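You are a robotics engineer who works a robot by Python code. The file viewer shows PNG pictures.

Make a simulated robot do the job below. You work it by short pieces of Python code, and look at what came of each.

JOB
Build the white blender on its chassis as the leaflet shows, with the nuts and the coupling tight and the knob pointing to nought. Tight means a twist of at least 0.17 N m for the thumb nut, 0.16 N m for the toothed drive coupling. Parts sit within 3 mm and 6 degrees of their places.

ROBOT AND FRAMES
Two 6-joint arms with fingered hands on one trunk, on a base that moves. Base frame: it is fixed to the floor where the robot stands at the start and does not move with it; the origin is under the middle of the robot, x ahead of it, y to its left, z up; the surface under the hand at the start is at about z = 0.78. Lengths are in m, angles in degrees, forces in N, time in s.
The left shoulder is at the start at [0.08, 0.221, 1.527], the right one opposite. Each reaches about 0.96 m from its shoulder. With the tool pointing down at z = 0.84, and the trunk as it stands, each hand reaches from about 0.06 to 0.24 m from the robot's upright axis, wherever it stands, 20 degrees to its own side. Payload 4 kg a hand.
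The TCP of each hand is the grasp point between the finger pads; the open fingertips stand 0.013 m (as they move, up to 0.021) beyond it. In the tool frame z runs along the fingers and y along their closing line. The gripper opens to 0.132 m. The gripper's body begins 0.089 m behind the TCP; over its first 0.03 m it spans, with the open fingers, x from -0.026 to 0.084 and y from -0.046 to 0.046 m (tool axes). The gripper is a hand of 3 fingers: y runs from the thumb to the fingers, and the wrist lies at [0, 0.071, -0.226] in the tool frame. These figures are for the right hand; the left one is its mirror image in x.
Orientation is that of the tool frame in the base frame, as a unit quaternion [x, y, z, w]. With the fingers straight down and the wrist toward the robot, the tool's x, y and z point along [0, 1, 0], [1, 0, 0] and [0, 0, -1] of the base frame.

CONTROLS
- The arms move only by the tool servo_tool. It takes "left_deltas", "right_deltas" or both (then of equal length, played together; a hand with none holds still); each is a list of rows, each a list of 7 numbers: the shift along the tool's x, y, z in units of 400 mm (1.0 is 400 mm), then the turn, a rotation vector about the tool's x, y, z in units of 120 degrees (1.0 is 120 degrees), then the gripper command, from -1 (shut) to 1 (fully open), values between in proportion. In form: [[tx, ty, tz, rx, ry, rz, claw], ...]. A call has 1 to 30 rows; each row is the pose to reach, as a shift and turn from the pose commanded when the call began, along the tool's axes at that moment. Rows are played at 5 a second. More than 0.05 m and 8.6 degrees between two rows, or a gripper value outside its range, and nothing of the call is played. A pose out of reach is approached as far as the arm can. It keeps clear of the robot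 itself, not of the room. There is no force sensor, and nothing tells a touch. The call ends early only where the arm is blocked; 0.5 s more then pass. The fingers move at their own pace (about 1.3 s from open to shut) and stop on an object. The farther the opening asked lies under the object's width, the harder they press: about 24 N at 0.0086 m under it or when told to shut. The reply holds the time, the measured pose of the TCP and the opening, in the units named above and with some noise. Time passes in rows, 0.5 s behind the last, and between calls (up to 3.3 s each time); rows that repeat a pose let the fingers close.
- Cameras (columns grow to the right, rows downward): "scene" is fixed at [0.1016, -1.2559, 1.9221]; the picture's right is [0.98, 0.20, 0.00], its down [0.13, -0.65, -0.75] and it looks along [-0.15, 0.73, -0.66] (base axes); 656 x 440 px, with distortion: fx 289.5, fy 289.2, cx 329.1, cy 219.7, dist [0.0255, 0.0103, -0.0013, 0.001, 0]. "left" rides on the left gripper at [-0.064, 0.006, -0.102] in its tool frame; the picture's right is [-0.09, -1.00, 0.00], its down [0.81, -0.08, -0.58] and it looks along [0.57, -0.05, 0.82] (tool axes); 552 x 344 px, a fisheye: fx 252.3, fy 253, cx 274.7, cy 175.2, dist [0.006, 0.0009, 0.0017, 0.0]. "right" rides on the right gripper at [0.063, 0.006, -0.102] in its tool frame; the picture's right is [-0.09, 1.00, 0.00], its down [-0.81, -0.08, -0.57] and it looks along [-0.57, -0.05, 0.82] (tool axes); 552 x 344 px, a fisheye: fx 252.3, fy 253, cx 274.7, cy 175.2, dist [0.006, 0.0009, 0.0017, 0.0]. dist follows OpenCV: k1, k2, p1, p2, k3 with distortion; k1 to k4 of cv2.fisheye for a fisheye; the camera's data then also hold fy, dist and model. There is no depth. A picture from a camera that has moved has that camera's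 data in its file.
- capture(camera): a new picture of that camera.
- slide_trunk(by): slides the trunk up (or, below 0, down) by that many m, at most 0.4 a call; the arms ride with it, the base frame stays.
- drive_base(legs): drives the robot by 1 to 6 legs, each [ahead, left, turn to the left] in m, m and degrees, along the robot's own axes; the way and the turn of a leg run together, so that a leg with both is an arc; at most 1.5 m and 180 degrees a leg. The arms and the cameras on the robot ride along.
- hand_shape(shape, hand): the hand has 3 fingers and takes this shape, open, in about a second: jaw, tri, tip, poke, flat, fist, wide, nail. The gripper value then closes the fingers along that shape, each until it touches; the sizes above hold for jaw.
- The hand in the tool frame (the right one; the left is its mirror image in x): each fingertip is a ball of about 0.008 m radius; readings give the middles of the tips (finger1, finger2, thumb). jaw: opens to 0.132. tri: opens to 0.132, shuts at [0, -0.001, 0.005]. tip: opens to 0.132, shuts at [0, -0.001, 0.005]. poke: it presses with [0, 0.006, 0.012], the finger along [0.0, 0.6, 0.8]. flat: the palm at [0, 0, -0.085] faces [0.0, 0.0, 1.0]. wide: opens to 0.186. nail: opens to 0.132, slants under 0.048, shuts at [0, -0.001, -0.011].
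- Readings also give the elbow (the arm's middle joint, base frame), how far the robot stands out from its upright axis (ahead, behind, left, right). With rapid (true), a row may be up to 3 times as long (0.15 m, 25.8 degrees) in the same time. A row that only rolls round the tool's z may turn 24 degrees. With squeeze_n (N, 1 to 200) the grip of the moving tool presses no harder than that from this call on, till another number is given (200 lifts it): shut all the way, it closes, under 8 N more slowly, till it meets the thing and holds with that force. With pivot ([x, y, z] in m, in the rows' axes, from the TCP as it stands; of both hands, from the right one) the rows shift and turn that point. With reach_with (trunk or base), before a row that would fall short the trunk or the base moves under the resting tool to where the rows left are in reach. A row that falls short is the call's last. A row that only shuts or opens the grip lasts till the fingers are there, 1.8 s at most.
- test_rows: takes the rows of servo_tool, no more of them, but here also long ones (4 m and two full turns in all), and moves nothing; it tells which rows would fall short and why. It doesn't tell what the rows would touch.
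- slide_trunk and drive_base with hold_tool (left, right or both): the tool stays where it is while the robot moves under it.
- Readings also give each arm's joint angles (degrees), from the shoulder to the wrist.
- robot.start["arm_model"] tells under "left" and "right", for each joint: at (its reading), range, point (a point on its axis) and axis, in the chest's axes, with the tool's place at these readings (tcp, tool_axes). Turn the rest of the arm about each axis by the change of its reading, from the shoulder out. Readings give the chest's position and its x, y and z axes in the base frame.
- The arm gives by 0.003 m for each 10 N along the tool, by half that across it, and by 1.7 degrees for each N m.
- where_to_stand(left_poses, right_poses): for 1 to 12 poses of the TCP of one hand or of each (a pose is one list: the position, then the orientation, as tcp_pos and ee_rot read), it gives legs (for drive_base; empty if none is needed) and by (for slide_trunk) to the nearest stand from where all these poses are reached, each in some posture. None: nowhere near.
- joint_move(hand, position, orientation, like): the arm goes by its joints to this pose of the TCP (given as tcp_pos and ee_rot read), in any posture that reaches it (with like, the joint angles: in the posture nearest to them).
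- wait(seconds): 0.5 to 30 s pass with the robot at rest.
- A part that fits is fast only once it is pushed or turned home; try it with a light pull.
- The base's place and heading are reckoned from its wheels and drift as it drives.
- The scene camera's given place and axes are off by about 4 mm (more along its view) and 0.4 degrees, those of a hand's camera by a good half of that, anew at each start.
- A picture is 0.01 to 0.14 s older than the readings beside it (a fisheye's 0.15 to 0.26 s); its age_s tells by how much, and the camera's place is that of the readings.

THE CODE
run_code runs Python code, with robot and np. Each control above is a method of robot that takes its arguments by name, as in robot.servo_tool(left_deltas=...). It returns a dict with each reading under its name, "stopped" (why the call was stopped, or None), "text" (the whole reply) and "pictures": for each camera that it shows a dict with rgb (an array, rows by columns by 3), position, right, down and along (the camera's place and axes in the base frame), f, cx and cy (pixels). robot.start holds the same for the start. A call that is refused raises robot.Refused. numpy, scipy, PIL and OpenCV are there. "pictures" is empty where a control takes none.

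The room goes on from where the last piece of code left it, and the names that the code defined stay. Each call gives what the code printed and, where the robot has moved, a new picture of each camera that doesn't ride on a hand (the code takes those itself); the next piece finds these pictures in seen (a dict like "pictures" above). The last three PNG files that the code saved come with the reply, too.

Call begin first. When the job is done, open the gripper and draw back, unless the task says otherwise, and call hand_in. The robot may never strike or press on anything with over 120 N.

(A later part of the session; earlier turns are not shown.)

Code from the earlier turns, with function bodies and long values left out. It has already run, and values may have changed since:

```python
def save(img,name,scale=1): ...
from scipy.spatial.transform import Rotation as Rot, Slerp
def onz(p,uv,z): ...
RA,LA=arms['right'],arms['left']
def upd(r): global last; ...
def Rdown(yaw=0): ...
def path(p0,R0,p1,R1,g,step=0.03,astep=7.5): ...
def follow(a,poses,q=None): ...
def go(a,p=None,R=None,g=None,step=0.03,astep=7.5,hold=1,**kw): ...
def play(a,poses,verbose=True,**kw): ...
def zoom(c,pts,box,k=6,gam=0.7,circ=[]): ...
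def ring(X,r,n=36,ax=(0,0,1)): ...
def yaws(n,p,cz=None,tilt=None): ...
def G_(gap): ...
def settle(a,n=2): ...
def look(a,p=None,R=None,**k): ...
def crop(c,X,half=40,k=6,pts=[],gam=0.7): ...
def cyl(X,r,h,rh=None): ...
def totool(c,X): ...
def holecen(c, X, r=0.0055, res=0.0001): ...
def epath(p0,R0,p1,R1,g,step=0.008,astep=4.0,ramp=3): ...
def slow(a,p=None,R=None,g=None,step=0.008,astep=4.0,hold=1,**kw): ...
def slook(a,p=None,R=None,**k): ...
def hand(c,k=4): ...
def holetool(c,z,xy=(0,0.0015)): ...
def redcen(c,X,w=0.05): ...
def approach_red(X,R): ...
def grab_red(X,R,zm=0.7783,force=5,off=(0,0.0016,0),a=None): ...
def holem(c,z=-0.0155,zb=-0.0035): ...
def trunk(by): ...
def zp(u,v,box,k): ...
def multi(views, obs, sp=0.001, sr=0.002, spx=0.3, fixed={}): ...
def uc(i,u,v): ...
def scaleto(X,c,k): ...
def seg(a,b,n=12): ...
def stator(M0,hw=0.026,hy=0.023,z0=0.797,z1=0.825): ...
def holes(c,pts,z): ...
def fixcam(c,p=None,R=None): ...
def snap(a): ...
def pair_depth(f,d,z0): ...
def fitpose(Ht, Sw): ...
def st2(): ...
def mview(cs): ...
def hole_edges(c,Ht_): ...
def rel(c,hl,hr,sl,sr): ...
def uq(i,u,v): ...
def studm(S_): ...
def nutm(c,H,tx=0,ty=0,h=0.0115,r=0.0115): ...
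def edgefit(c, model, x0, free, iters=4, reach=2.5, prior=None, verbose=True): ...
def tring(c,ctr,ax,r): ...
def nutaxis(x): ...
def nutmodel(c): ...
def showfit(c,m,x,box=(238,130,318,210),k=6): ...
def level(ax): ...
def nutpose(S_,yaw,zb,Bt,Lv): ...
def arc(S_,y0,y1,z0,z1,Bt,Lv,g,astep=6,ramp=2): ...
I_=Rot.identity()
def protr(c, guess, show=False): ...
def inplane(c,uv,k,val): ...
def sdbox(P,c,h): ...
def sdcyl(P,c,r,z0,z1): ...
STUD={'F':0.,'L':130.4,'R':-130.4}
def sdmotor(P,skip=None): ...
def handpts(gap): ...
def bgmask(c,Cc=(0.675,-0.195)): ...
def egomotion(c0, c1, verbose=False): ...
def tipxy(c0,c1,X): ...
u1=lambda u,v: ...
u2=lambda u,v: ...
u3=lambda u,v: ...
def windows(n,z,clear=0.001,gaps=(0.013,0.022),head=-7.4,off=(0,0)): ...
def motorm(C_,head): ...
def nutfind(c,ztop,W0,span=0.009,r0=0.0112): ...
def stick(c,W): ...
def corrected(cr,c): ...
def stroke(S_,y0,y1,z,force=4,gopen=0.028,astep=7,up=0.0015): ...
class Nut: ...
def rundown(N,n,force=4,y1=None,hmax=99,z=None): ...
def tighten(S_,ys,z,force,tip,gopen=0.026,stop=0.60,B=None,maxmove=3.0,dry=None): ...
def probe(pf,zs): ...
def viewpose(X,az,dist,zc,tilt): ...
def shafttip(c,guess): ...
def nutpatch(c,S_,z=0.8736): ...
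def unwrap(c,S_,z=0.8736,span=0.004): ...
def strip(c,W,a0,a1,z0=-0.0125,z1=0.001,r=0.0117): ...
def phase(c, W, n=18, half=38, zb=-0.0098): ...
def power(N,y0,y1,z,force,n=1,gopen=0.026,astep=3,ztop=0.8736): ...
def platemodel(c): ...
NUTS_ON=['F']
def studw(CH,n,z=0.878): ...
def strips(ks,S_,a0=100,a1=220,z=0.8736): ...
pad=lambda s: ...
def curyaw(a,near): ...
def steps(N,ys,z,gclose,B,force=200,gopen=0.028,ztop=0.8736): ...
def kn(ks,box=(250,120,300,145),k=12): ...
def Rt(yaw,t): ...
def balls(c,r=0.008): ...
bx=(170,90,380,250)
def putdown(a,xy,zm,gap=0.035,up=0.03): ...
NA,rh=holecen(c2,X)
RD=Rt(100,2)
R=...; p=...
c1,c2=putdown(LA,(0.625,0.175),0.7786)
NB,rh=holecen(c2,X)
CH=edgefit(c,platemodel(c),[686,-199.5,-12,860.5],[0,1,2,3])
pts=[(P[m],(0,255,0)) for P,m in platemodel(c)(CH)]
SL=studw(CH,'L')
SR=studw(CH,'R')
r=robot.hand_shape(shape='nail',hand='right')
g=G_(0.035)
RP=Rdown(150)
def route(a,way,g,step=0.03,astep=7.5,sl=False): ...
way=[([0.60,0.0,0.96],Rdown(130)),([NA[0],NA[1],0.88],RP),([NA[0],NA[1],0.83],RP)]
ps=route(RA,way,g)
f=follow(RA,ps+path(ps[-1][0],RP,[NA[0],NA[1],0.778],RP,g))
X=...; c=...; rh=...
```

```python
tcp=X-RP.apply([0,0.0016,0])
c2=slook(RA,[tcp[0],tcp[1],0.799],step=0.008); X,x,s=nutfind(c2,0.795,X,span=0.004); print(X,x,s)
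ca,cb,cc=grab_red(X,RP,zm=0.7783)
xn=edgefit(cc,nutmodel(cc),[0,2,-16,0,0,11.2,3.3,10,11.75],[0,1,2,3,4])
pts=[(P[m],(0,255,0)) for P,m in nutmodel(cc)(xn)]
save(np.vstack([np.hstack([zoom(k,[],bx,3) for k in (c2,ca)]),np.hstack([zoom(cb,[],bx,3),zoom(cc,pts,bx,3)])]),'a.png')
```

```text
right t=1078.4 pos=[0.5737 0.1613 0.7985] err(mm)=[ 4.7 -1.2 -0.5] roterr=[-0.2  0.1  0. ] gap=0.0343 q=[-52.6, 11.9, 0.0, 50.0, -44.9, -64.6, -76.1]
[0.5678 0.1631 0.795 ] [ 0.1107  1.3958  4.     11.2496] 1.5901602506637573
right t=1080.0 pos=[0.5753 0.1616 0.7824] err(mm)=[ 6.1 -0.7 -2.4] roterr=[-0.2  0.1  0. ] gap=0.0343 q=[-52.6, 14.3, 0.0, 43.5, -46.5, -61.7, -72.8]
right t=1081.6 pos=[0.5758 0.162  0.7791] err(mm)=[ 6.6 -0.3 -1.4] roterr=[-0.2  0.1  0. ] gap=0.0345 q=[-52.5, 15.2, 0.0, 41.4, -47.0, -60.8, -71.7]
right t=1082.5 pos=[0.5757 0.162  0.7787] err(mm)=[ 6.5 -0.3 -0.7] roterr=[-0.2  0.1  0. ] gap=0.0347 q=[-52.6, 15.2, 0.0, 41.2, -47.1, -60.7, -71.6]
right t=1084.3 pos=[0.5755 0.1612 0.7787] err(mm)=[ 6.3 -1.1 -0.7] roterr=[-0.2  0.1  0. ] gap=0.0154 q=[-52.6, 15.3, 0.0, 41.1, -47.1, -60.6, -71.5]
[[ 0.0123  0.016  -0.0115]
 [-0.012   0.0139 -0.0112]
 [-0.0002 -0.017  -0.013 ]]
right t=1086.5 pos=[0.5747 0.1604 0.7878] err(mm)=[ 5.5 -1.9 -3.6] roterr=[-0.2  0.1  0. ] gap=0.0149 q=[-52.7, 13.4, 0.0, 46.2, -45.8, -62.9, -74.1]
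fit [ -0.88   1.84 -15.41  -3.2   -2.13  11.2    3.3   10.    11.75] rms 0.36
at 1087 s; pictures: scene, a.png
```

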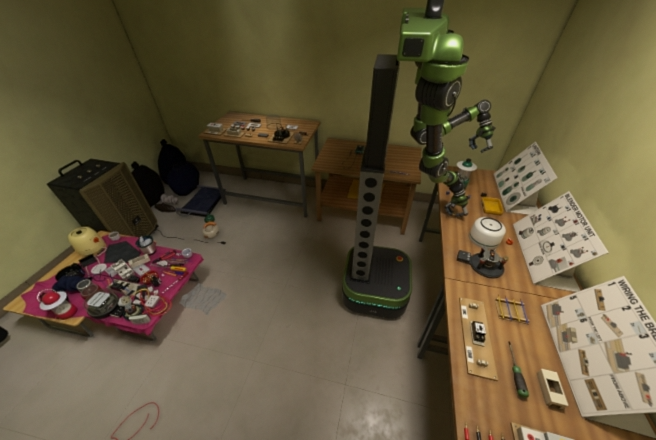

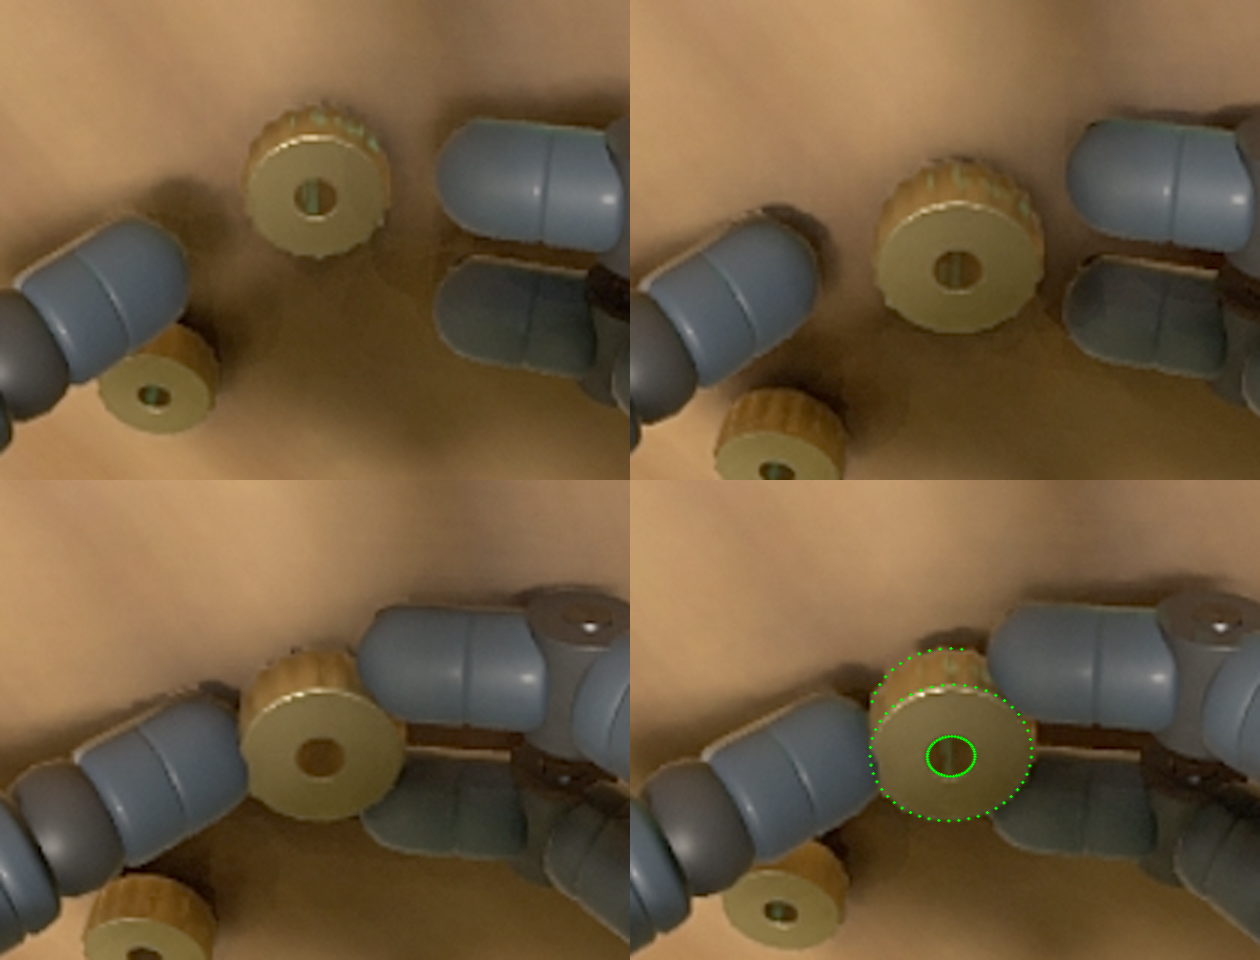

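```python
YL=70; RL=Rdown(YL)
xo=RL.apply([1,0,0])
P=SL-0.018*xo
way=[([0.57,0.16,0.90],RP),([0.58,0.0,0.93],Rdown(120)),([0.62,-0.11,0.92],Rdown(85)),([P[0],P[1],0.90],RL),([P[0],P[1],0.886],RL)]
ps=route(RA,way,-1,0.011,4,True); f=follow(RA,ps); print(f,len(ps))
if f[0]=='ok':
    play(RA,ps+[ps[-1]]*3); c=snap(RA)
    xn=edgefit(c,nutmodel(c),xn,[0,1,2,3,4])
    pts=[(P[m],(0,255,0)) for P,m in nutmodel(c)(xn)]+[(P[m],(255,0,255)) for P,m in platemodel(c)(CH)]+studm(SL)
    save(zoom(c,pts,(170,50,400,250),5),'a.png')
```

```text
('ok', np.float64(15.7), array([ -4.,  10.,  69., -36., -97., -64.])) 54
right t=1098.4 pos=[ 0.6842 -0.1547  0.8839] err(mm)=[ 7.1 -1.2 -2.1] roterr=[-0.5 -0.3  0.2] gap=0.0158 q=[-4.4, 10.6, 0.0, 68.1, -36.6, -96.2, -63.7]
fit [ -0.77   1.8  -16.02  -0.62   0.31  11.2    3.3   10.    11.75] rms 0.35
at 1098 s; pictures: scene, a.png
```

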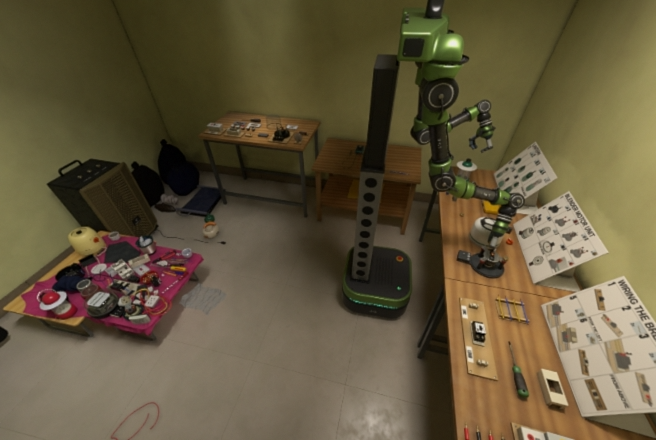

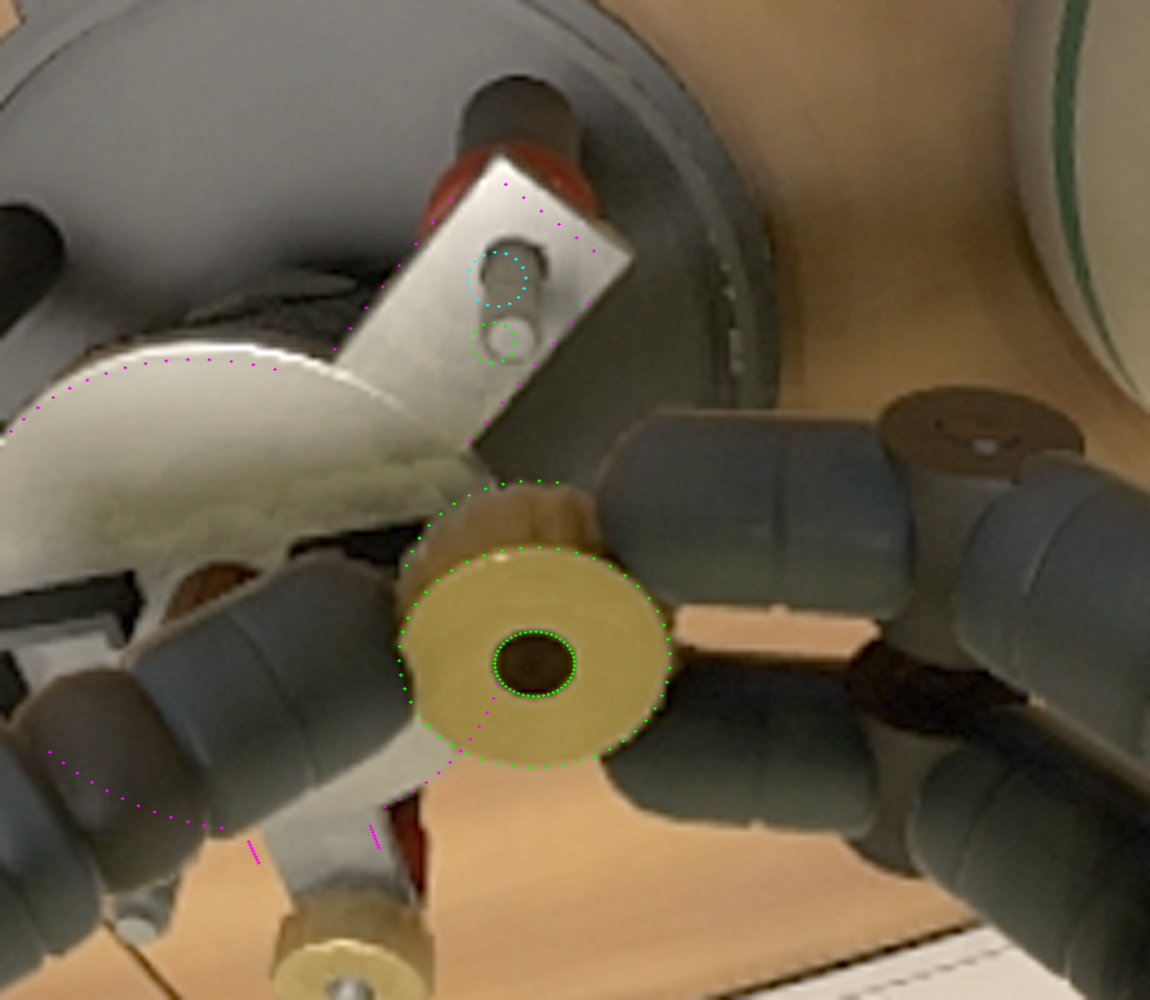

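```python
BX=(170,50,400,250)
def studfit(c,uv,ns):
    # plate height from the visible edges, then the tip on that height
    def m(x):
        out=[]
        for P,mk in platemodel(c)(x):
            t=totool(c,c['position']); Pt=totool(c,P); s=(-0.010-t[2])/(Pt[:,2]-t[2]); xs=t[0]+s*(Pt[:,0]-t[0])
            k=mk&(xs>0.021)
            if k.sum(): out.append((P,k))
        return out
    x0=CH.copy(); S0=studw(CH,ns); d=onz(c,uv,0.878)-S0; x0[:2]+=d[:2]*1e3
    fixed=m(x0); idx=[i for i,(P,mk) in enumerate(platemodel(c)(x0)) if any(np.allclose(P,Q) for Q,_ in fixed if Q.shape==P.shape)]
    mm=lambda x:[(platemodel(c)(x)[i][0],k) for i,(_,k) in zip(idx,fixed)]
    x=edgefit(c,mm,x0,[0,1,2,3],reach=3.0,prior=lambda x:[(x[3]-861)*0.3,(x[2]-CH[2])*0.5])
    return x,onz(c,uv,x[3]/1e3+0.0175),[(P[k],(255,0,255)) for P,k in mm(x)]
x,S1,pts=studfit(c,zp(510,338,BX,5),'L'); print(x,S1,studw(x,'L'))
save(zoom(c,pts+[(ring(S1,0.002,12),(0,255,0)),(ring(S1-[0,0,0.0175],0.003,16),(0,255,255))],BX,5),'a.png')
```

```text
fit [ 683.26 -195.24  -15.44  860.09] rms 0.27
[ 683.265  -195.2392  -15.4402  860.0927] [ 0.6606 -0.1458  0.8776] [ 0.6601 -0.1454  0.878 ]
at 1098 s; pictures: a.png
```

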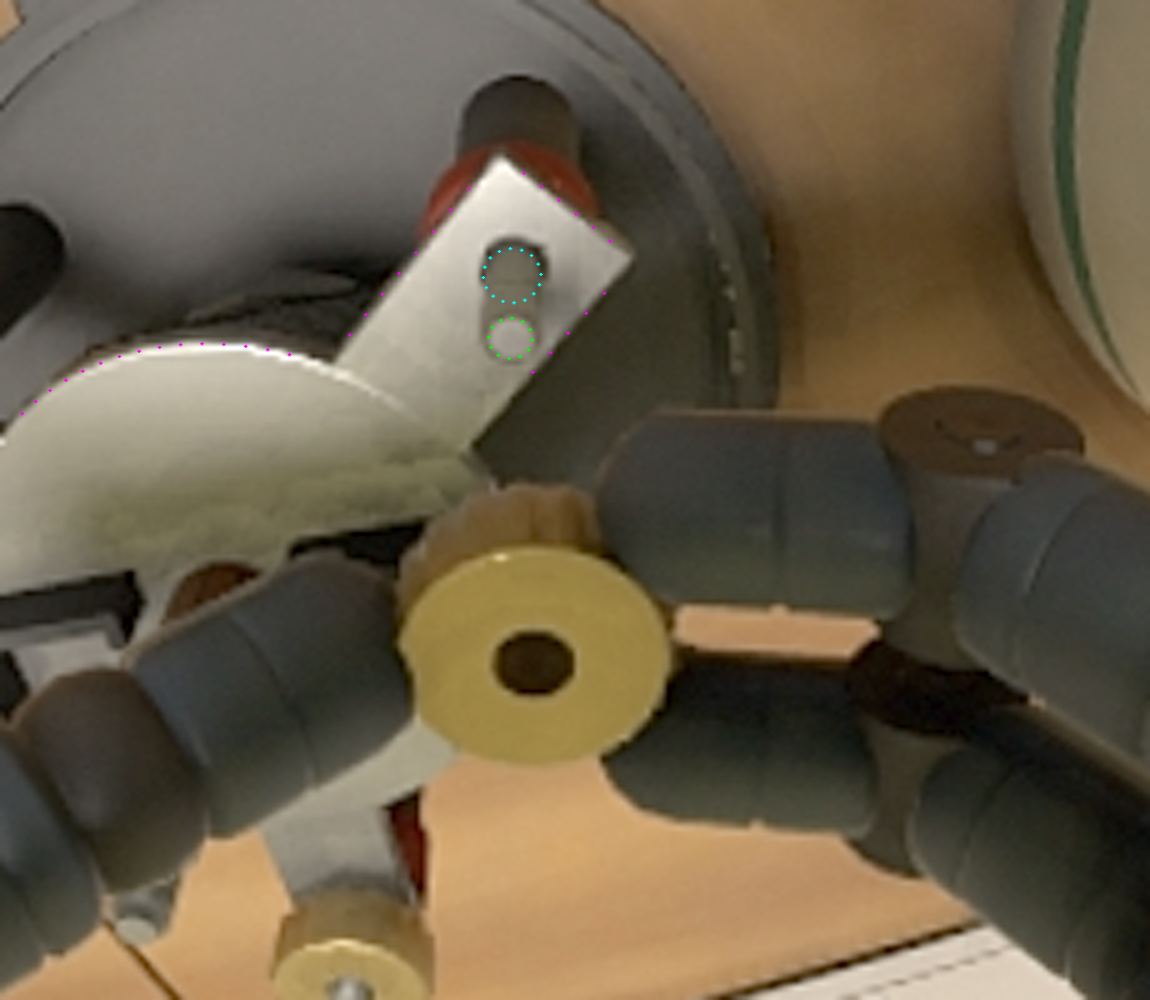

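```python
B=np.array([-0.00085,0.00183,-0.0026]); dS=S1-studw(x,'L',x[3]/1e3+0.0175); CHl=x.copy()
def refit(c,x0,zfree=False,xmin=0.021):
    t=totool(c,c['position']); sel=[]
    for i,(P,mk) in enumerate(platemodel(c)(x0)):
        Pt=totool(c,P); s=(-0.010-t[2])/(Pt[:,2]-t[2]); xs=t[0]+s*(Pt[:,0]-t[0]); ys=t[1]+s*(Pt[:,1]-t[1])
        k=mk&((xs>xmin)|((ys<-0.012)&(xs>0.014))|(xs<-0.024))
        if k.sum(): sel.append((i,k))
    mm=lambda x:[(platemodel(c)(x)[i][0],k) for i,k in sel]
    x=edgefit(c,mm,x0,[0,1,3] if zfree else [0,1],reach=3.0,prior=lambda x:[(x[3]-x0[3])*0.5])
    return x,[(P[k],(255,0,255)) for P,k in mm(x)]
p,R=nutpose(S1,YL,0.882,B,I_)
c=slook(RA,p,R,step=0.004); settle(RA); c=snap(RA)
x,pts=refit(c,CHl); S2=studw(x,'L',x[3]/1e3+0.0175)+dS; print(S2,totool(c,S2))
save(zoom(c,pts,BX,5),'a.png')
```

```text
right t=1100.5 pos=[ 0.6647 -0.1486  0.8777] err(mm)=[ 5.5 -1.4 -1.7] roterr=[-0.2 -0.1  0.2] gap=0.0152 q=[-5.2, 8.0, 0.0, 70.3, -35.9, -96.4, -62.9]
fit [ 684.96 -195.42  -15.44  860.09] rms 0.61
[ 0.6623 -0.1459  0.8776] [-0.0025  0.0022  0.0018]
at 1101 s; pictures: scene, a.png
```

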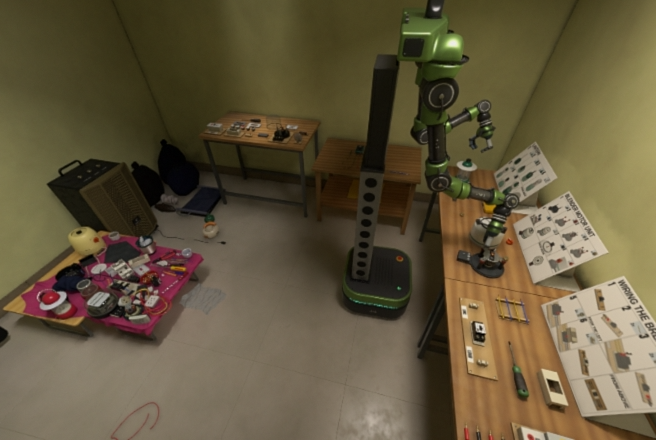

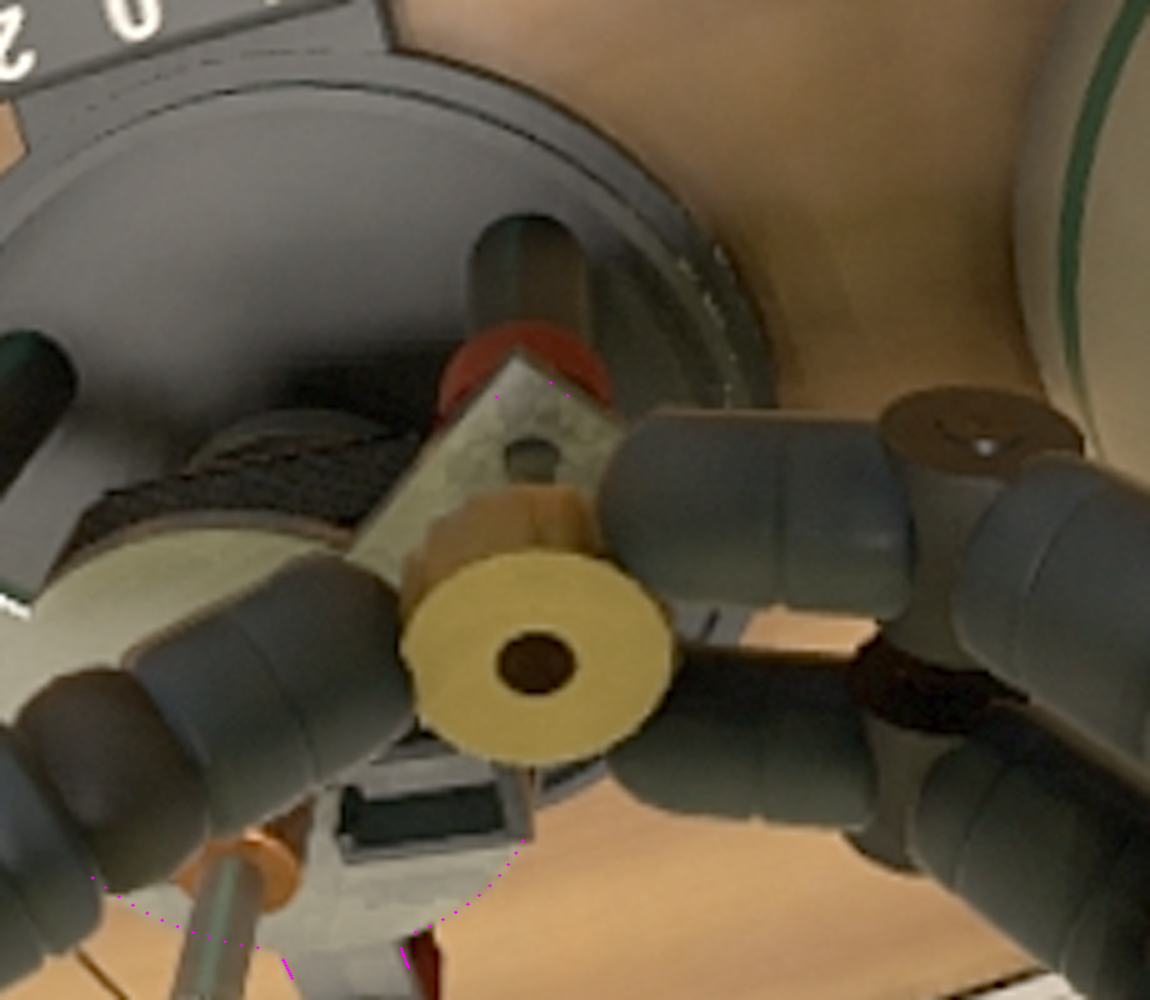

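```python
cB=c
pA=np.array([P[0] if False else (SL-0.018*xo)[0],(SL-0.018*xo)[1],0.886])
zpl=0.8601
corner_model=Rot.from_euler('z',CHl[2]+STUD['L'],degrees=True).apply([0.0638,0.009,0])+[CHl[0]/1e3,CHl[1]/1e3,zpl]
print('corner now',onz(cB,zp(522,345,BX,5),zpl),'model',corner_model)
print('hole edge now',totool(cB,onz(cB,zp(531,439,BX,5),zpl)),'expected',totool(cB,studw(CHl,'L',zpl)+0.0036*xo))
pts=[(P[m],(255,0,255)) for P,m in platemodel(cB)(CHl)]+[(ring(studw(CHl,'L',zpl),0.0036,16),(0,255,255))]
save(zoom(cB,pts,(170,70,400,300),5),'a.png')
```

```text
corner now [ 0.6479 -0.1408  0.8601] model [ 0.6482 -0.1412  0.8601]
hole edge now [0.0022 0.002  0.0193] expected [0.0034 0.002  0.0193]
at 1101 s; pictures: a.png
```

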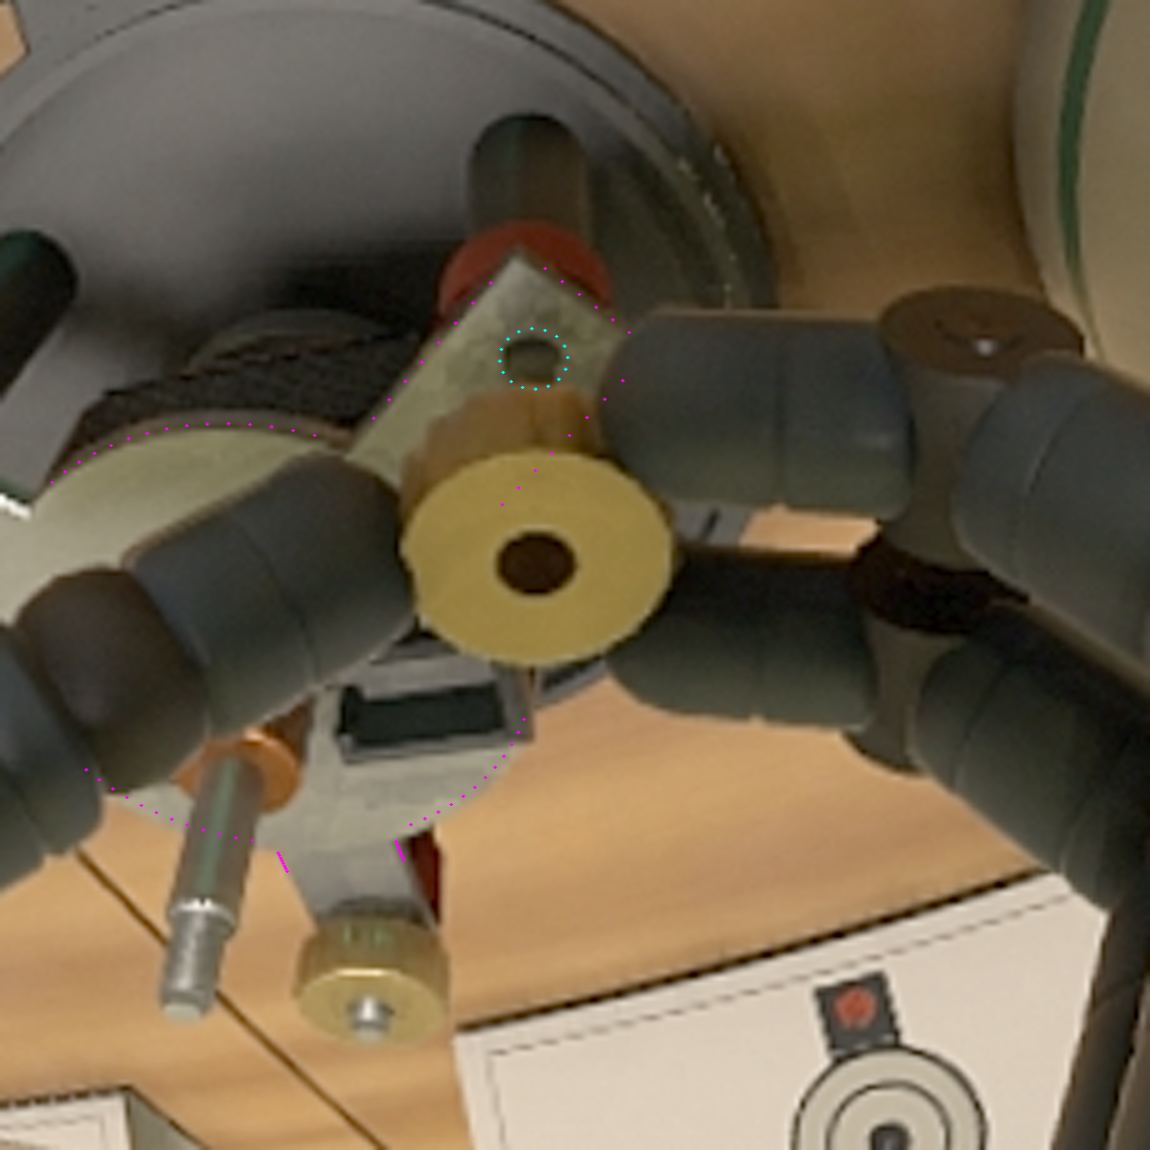

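```python
S2=S1+RL.apply([-0.0005,-0.00015,0]); pics=[]
for zb in (0.8785,0.876,0.8735):
    p,R=nutpose(S2,YL,zb,B,I_); slow(RA,p,R,step=0.001,hold=3); c=snap(RA); pics.append(c)
    xk=edgefit(c,nutmodel(c),xn,[0,1,2,3,4])
    if np.hypot(xk[3]-xn[3],xk[4]-xn[4])>5 or xk[2]<xn[2]-1.5: break
save(np.hstack([zoom(k,[],(220,110,330,220),4) for k in pics]),'a.png')
```

```text
right t=1102.9 pos=[ 0.666  -0.1508  0.8759] err(mm)=[ 6.4 -3.3  0. ] roterr=[-0.2 -0.1  0.2] gap=0.0151 q=[-5.1, 8.3, 0.0, 69.5, -35.9, -95.8, -62.7]
fit [ -0.99   1.89 -15.09  -4.08  -1.76  11.2    3.3   10.    11.75] rms 0.28
right t=1104.6 pos=[ 0.6658 -0.1495  0.8737] err(mm)=[ 6.2 -2.   0.3] roterr=[-0.2 -0.1  0.2] gap=0.0151 q=[-5.1, 8.3, 0.0, 69.0, -35.8, -95.6, -62.5]
fit [ -0.93   1.9  -15.17  -4.04  -1.77  11.2    3.3   10.    11.75] rms 0.28
right t=1106.3 pos=[ 0.6655 -0.1478  0.8711] err(mm)=[ 5.9 -0.3  0.2] roterr=[-0.2 -0.1  0.2] gap=0.0148 q=[-5.2, 8.6, 0.0, 68.2, -35.8, -95.2, -62.1]
fit [ -1.35   2.04 -14.62  -2.82  -2.74  11.2    3.3   10.    11.75] rms 0.27
at 1106 s; pictures: scene, a.png
```

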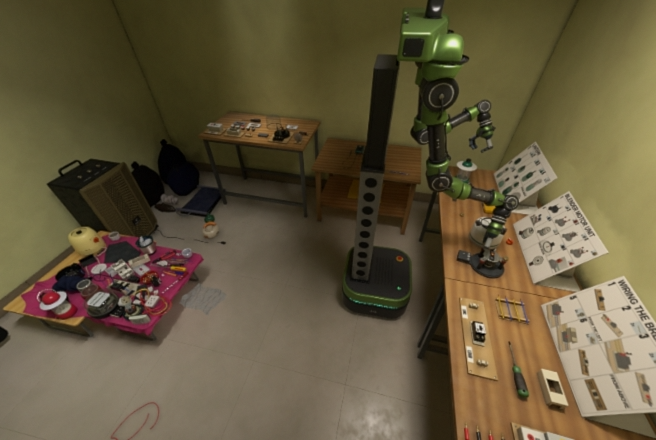

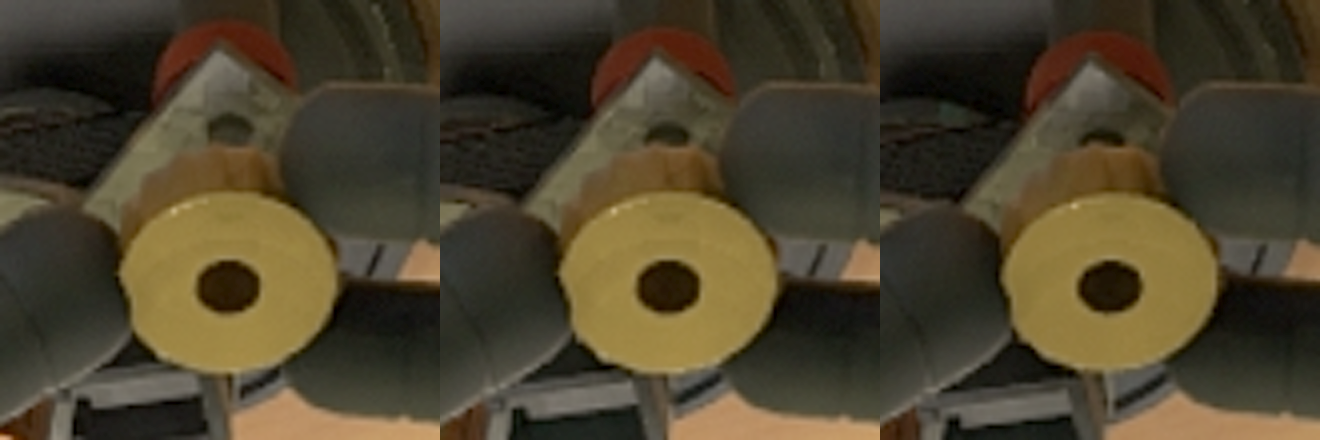

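```python
p,R=nutpose(S2,YL,0.871,B,I_); slow(RA,p,R,step=0.001,hold=3); c=snap(RA); xk=edgefit(c,nutmodel(c),xn,[0,1,2,3,4]); pics=[c]
if np.hypot(xk[3]+3,xk[4]+2)<6 and xk[2]>-17.5:
    play(RA,[(RA.p,RA.R,G_(0.032))]*6); pics.append(snap(RA))
    pics.append(slook(RA,RA.p+[0,0,0.012],step=0.004))
save(np.hstack([zoom(k,[],(220,100,330,220),4) for k in pics]),'a.png')
```

```text
right t=1108.2 pos=[ 0.6652 -0.1478  0.869 ] err(mm)=[ 5.6 -0.3  0.6] roterr=[-0.1 -0.1  0.2] gap=0.0148 q=[-5.2, 8.8, 0.0, 67.3, -35.7, -94.7, -61.7]
fit [ -1.24   2.02 -14.84  -2.47  -2.78  11.2    3.3   10.    11.75] rms 0.25
right t=1110.4 pos=[ 0.6652 -0.1477  0.869 ] err(mm)=[ 5.6 -0.2  0.6] roterr=[-0.2 -0.1  0.2] gap=0.0314 q=[-5.2, 8.8, 0.0, 67.4, -35.7, -94.7, -61.7]
right t=1112.1 pos=[ 0.6647 -0.1493  0.8789] err(mm)=[ 5.1 -1.8 -1.5] roterr=[-0.2 -0.1  0.2] gap=0.0314 q=[-5.1, 7.9, 0.0, 70.8, -35.9, -96.7, -63.3]
at 1112 s; pictures: scene, a.png
```

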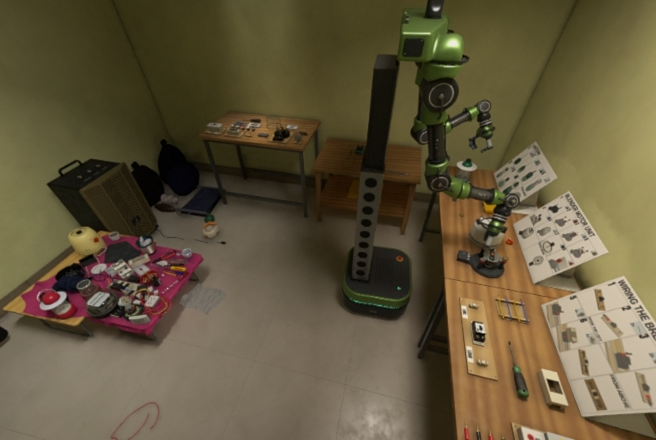

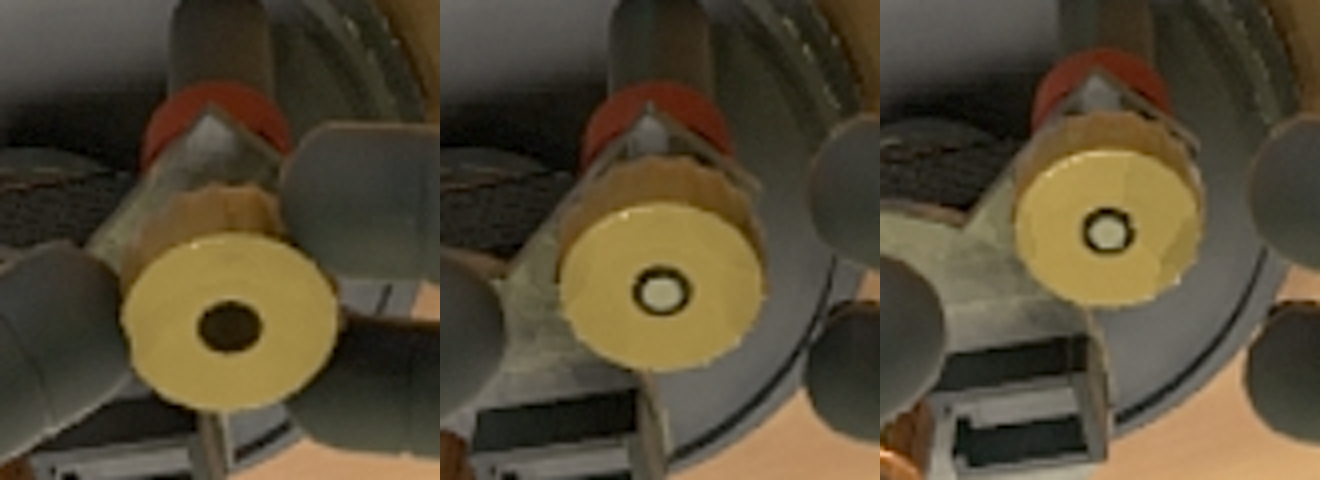

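```python
NUTS_ON.append('L'); SLn=S2.copy()
slow(RA,RA.p+[0,0,0.025],step=0.008,g=G_(0.035))
NBr=NB+[-0.007,0.0025,0]; RP=Rdown(165); g=G_(0.035)
way=[([0.62,-0.11,0.93],Rdown(85)),([0.58,0.0,0.94],Rdown(130)),([NBr[0],NBr[1],0.88],RP),([NBr[0],NBr[1],0.82],RP)]
ps=route(RA,way,g); f=follow(RA,ps+path(ps[-1][0],RP,[NBr[0],NBr[1],0.776],RP,g)); print(f)
if f[0]=='ok':
    play(RA,ps+[ps[-1]]*3); c=snap(RA); X,x,s=nutfind(c,0.795,NBr); print(X,x,s)
    save(zoom(c,cyl(X,0.01175,0.0133,0.0033),(0,0,552,344),2),'a.png')
```

```text
right t=1114.0 pos=[ 0.6667 -0.1492  0.9059] err(mm)=[ 7.1 -1.7  0.5] roterr=[-0.1 -0.1  0.2] gap=0.0343 q=[-5.2, 7.0, 0.0, 76.2, -36.3, -100.3, -65.8]
('ok', np.float64(14.0), array([-49.,  24.,  26., -55., -45., -78.]))
right t=1118.4 pos=[0.623  0.1807 0.8172] err(mm)=[ 5.1  1.1 -2.8] roterr=[-0.3 -0.1 -0.1] gap=0.0343 q=[-48.5, 14.9, 0.0, 49.6, -45.8, -54.3, -92.0]
[0.6186 0.1806 0.795 ] [-1.1176 -0.395  25.     11.3062] 1.2081859111785889
at 1118 s; pictures: scene, a.png
```

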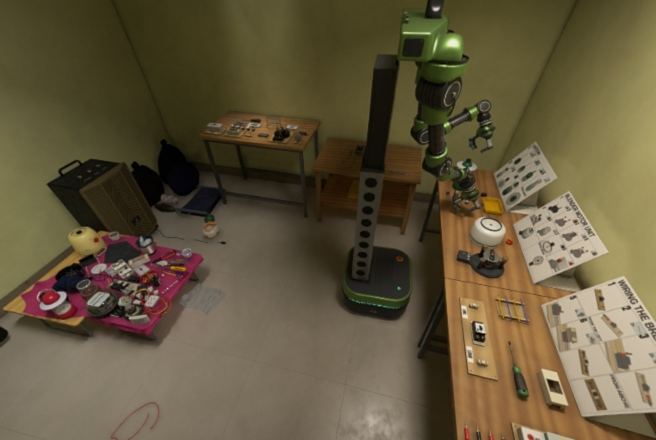

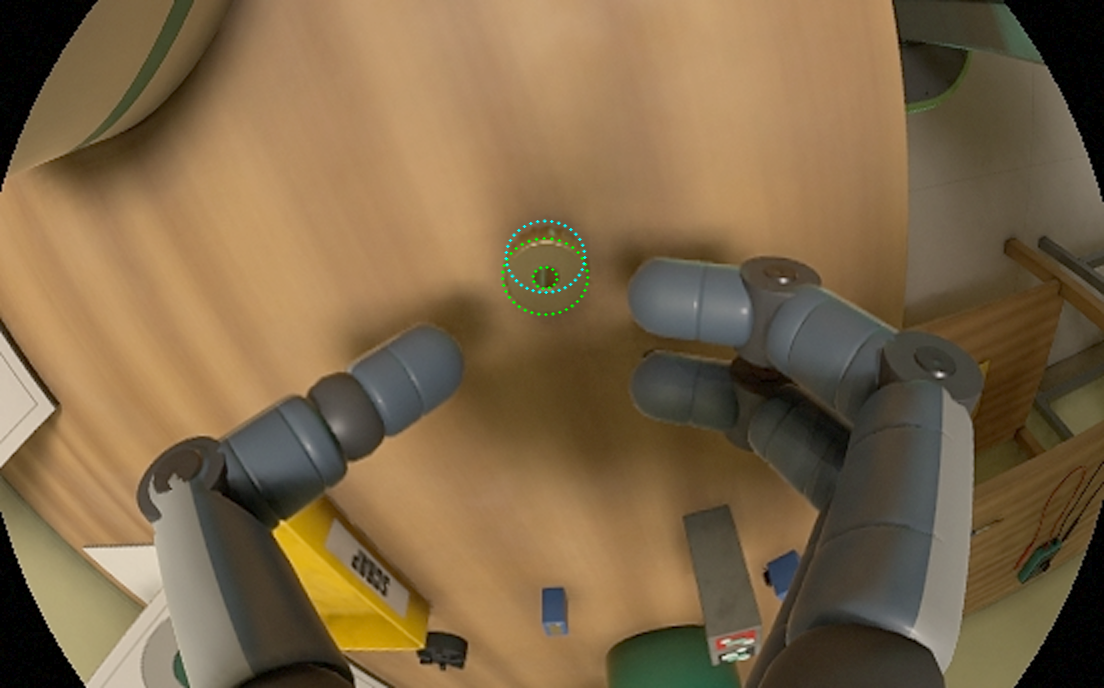

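```python
tcp=X-RP.apply([0,0.0016,0])
c2=slook(RA,[tcp[0],tcp[1],0.799],step=0.008); X,x,s=nutfind(c2,0.795,X,span=0.004); print(X,x,s)
ca,cb,cc=grab_red(X,RP,zm=0.7783)
xn=edgefit(cc,nutmodel(cc),[-0.8,2,-15.5,0,0,11.2,3.3,10,11.75],[0,1,2,3,4])
pts=[(P[m],(0,255,0)) for P,m in nutmodel(cc)(xn)]
save(np.vstack([np.hstack([zoom(k,[],bx,3) for k in (c2,ca)]),np.hstack([zoom(cb,[],bx,3),zoom(cc,pts,bx,3)])]),'a.png')
YR=110; RR=Rdown(YR); xo=RR.apply([1,0,0]); SR=studw(CHl,'R'); P=SR-0.018*xo
if 0.012<RA.gap<0.017 and abs(xn[2]+15.5)<2 and np.hypot(xn[3],xn[4])<7:
    way=[([0.61,0.17,0.90],RP),([0.58,0.0,0.935],Rdown(135)),([0.62,-0.20,0.935],RR),([P[0],P[1],0.915],RR),([P[0],P[1],0.886],RR)]
    ps=route(RA,way,-1,0.011,4,True); f=follow(RA,ps); print(f,len(ps))
    if f[0]=='ok':
        play(RA,ps+[ps[-1]]*3); c=snap(RA)
        xn=edgefit(c,nutmodel(c),xn,[0,1,2,3,4])
        pts=[(P[m],(0,255,0)) for P,m in nutmodel(c)(xn)]+[(P[m],(255,0,255)) for P,m in platemodel(c)(CHl)]+studm(SR)
        save(zoom(c,pts,BX,5),'b.png')
```

```text
right t=1119.9 pos=[0.6263 0.1794 0.7967] err(mm)=[ 6.2 -0.8 -2.3] roterr=[-0.3 -0.1 -0.1] gap=0.0343 q=[-48.2, 18.6, 0.0, 39.8, -49.3, -50.0, -86.5]
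[0.6183 0.1821 0.795 ] [-1.42    2.2528  4.     11.3655] 1.2295949459075928
right t=1121.6 pos=[0.626  0.1808 0.7839] err(mm)=[ 6.1 -0.9 -0.9] roterr=[-0.3 -0.2 -0.1] gap=0.0343 q=[-48.4, 22.6, 0.0, 30.3, -53.1, -46.7, -80.6]
right t=1123.1 pos=[0.6274 0.1801 0.7781] err(mm)=[ 7.5 -1.6 -2.4] roterr=[-0.3 -0.2 -0.1] gap=0.0344 q=[-48.3, 24.4, 0.0, 26.2, -55.0, -45.3, -77.9]
right t=1124.9 pos=[0.6275 0.1802 0.7779] err(mm)=[ 7.6 -1.5 -2.6] roterr=[-0.3 -0.2 -0.1] gap=0.0144 q=[-48.3, 24.4, 0.0, 26.1, -55.0, -45.2, -77.9]
[[ 0.0115  0.0161 -0.011 ]
 [-0.0118  0.0108 -0.0119]
 [ 0.0001 -0.0177 -0.0117]]
right t=1127.2 pos=[0.6264 0.1805 0.7909] err(mm)=[ 6.5 -1.2 -1.6] roterr=[-0.3 -0.2 -0.1] gap=0.0148 q=[-48.3, 20.5, 0.0, 35.5, -50.9, -48.5, -83.9]
fit [  0.72   1.05 -14.75  -2.57  -2.24  11.2    3.3   10.    11.75] rms 0.49
('ok', np.float64(32.6), array([   5.,   -1.,   83.,  -39.,  -67., -104.])) 64
right t=1142.5 pos=[ 0.6612 -0.2197  0.8869] err(mm)=[6.5 0.3 0.9] roterr=[-0.2 -0.2 -0.1] gap=0.0144 q=[5.2, -1.0, 0.0, 82.3, -39.4, -67.3, -103.5]
fit [  1.18   0.45 -15.92   2.31   1.7   11.2    3.3   10.    11.75] rms 0.33
at 1143 s; pictures: scene, a.png, b.png
```

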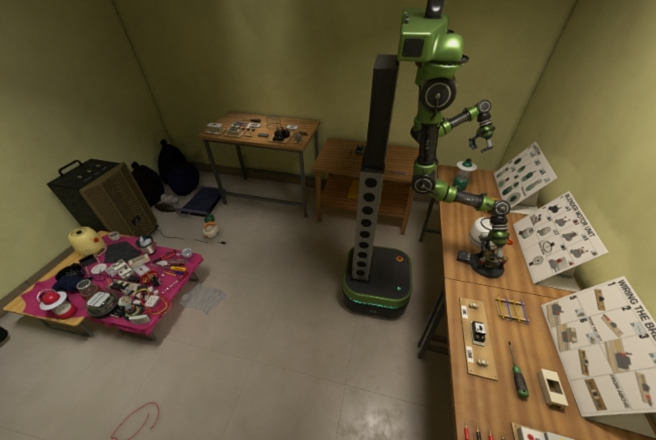

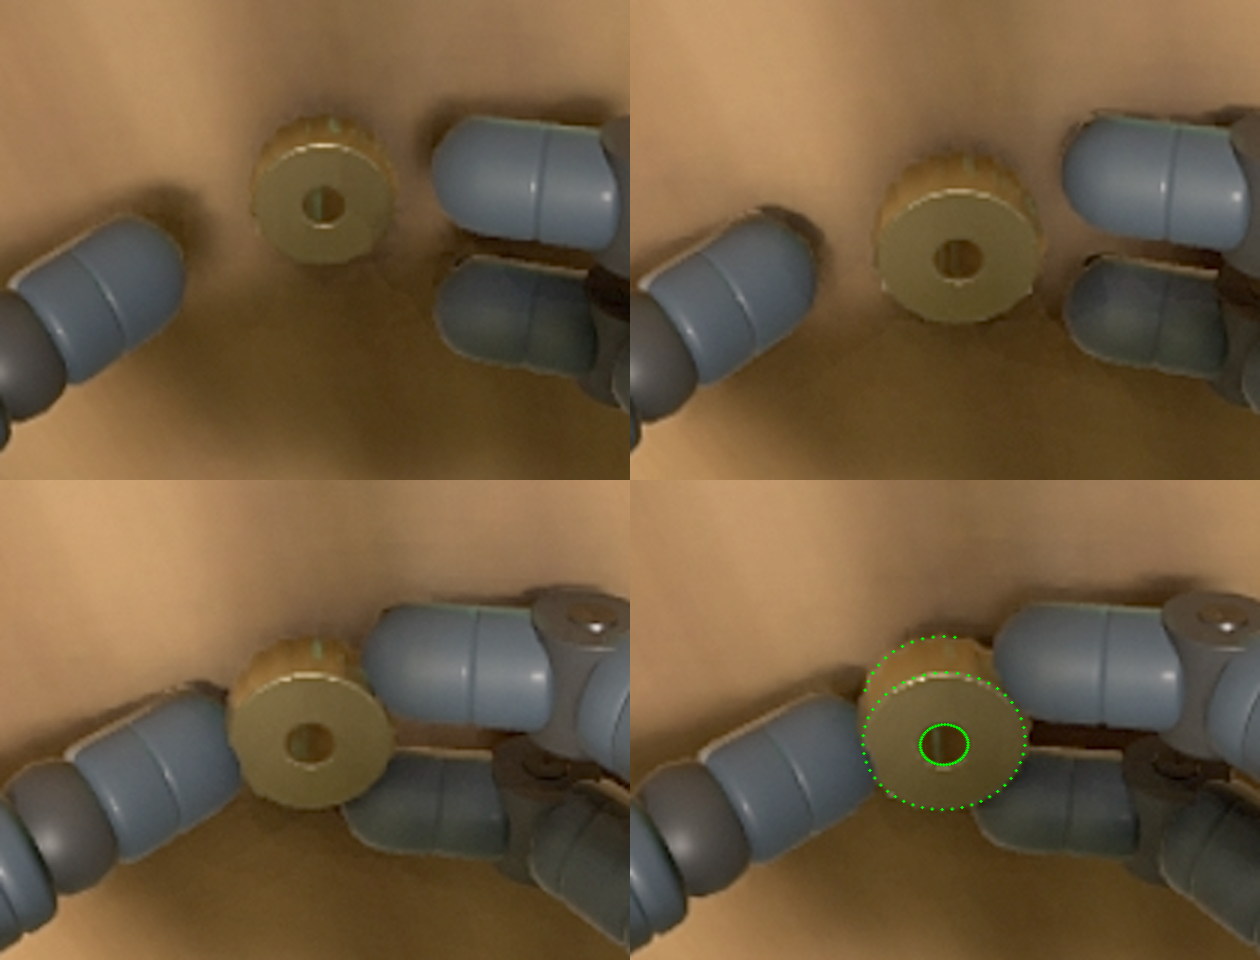

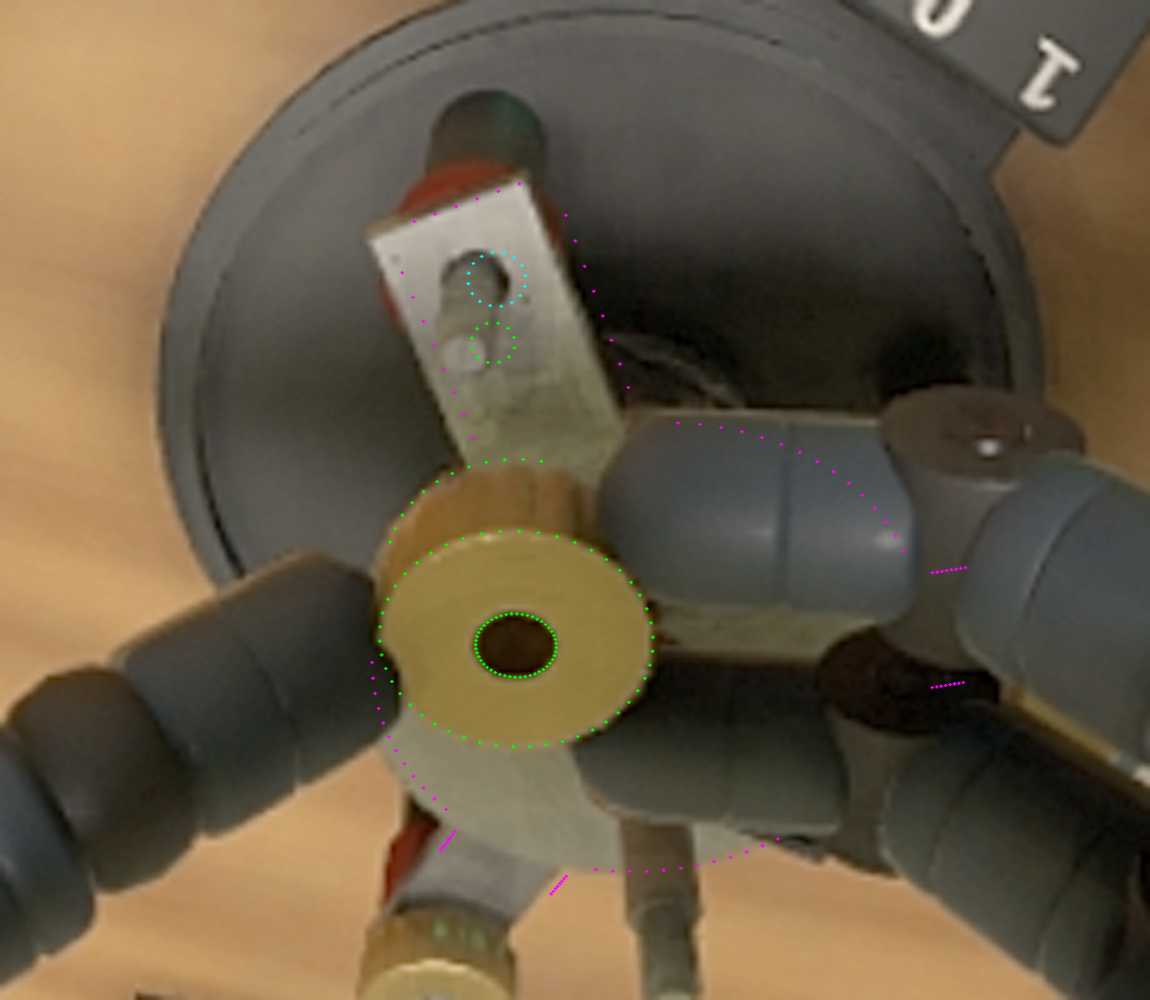

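```python
CH=CHl.copy()
x,S1,pts=studfit(c,zp(464,354,BX,5),'R'); print(x,S1,studw(x,'R')); cA=c; CHr=x.copy()
im1=zoom(c,pts+[(ring(S1,0.002,12),(0,255,0)),(ring(S1-[0,0,0.0175],0.003,16),(0,255,255))],(220,70,330,220),5)
B=np.array([0.00105,0.00075,-0.0022])
p,R=nutpose(S1,YR,0.882,B,I_)
slow(RA,p,R,step=0.004,hold=4); c=snap(RA)
pts=[(P[m],(255,0,255)) for P,m in platemodel(c)(CHr)]+[(ring(S1-[0,0,0.0175],0.003,16),(0,255,255))]
edgefit(c,nutmodel(c),xn,[0,1,2,3,4])
save(np.hstack([im1,zoom(c,pts,(220,70,330,220),5)]),'a.png')
```

```text
fit [ 683.91 -196.47  -14.79  860.14] rms 0.35
[ 683.9089 -196.4735  -14.786   860.1408] [ 0.6397 -0.2284  0.8776] [ 0.6388 -0.2279  0.878 ]
right t=1144.8 pos=[ 0.6467 -0.2286  0.8796] err(mm)=[ 5.8  0.1 -0.2] roterr=[-0.1 -0.1 -0.1] gap=0.0141 q=[6.8, -2.7, 0.0, 83.0, -39.4, -65.5, -104.2]
fit [  1.16   0.81 -15.11  -2.77  -1.28  11.2    3.3   10.    11.75] rms 0.28
at 1145 s; pictures: scene, a.png
```

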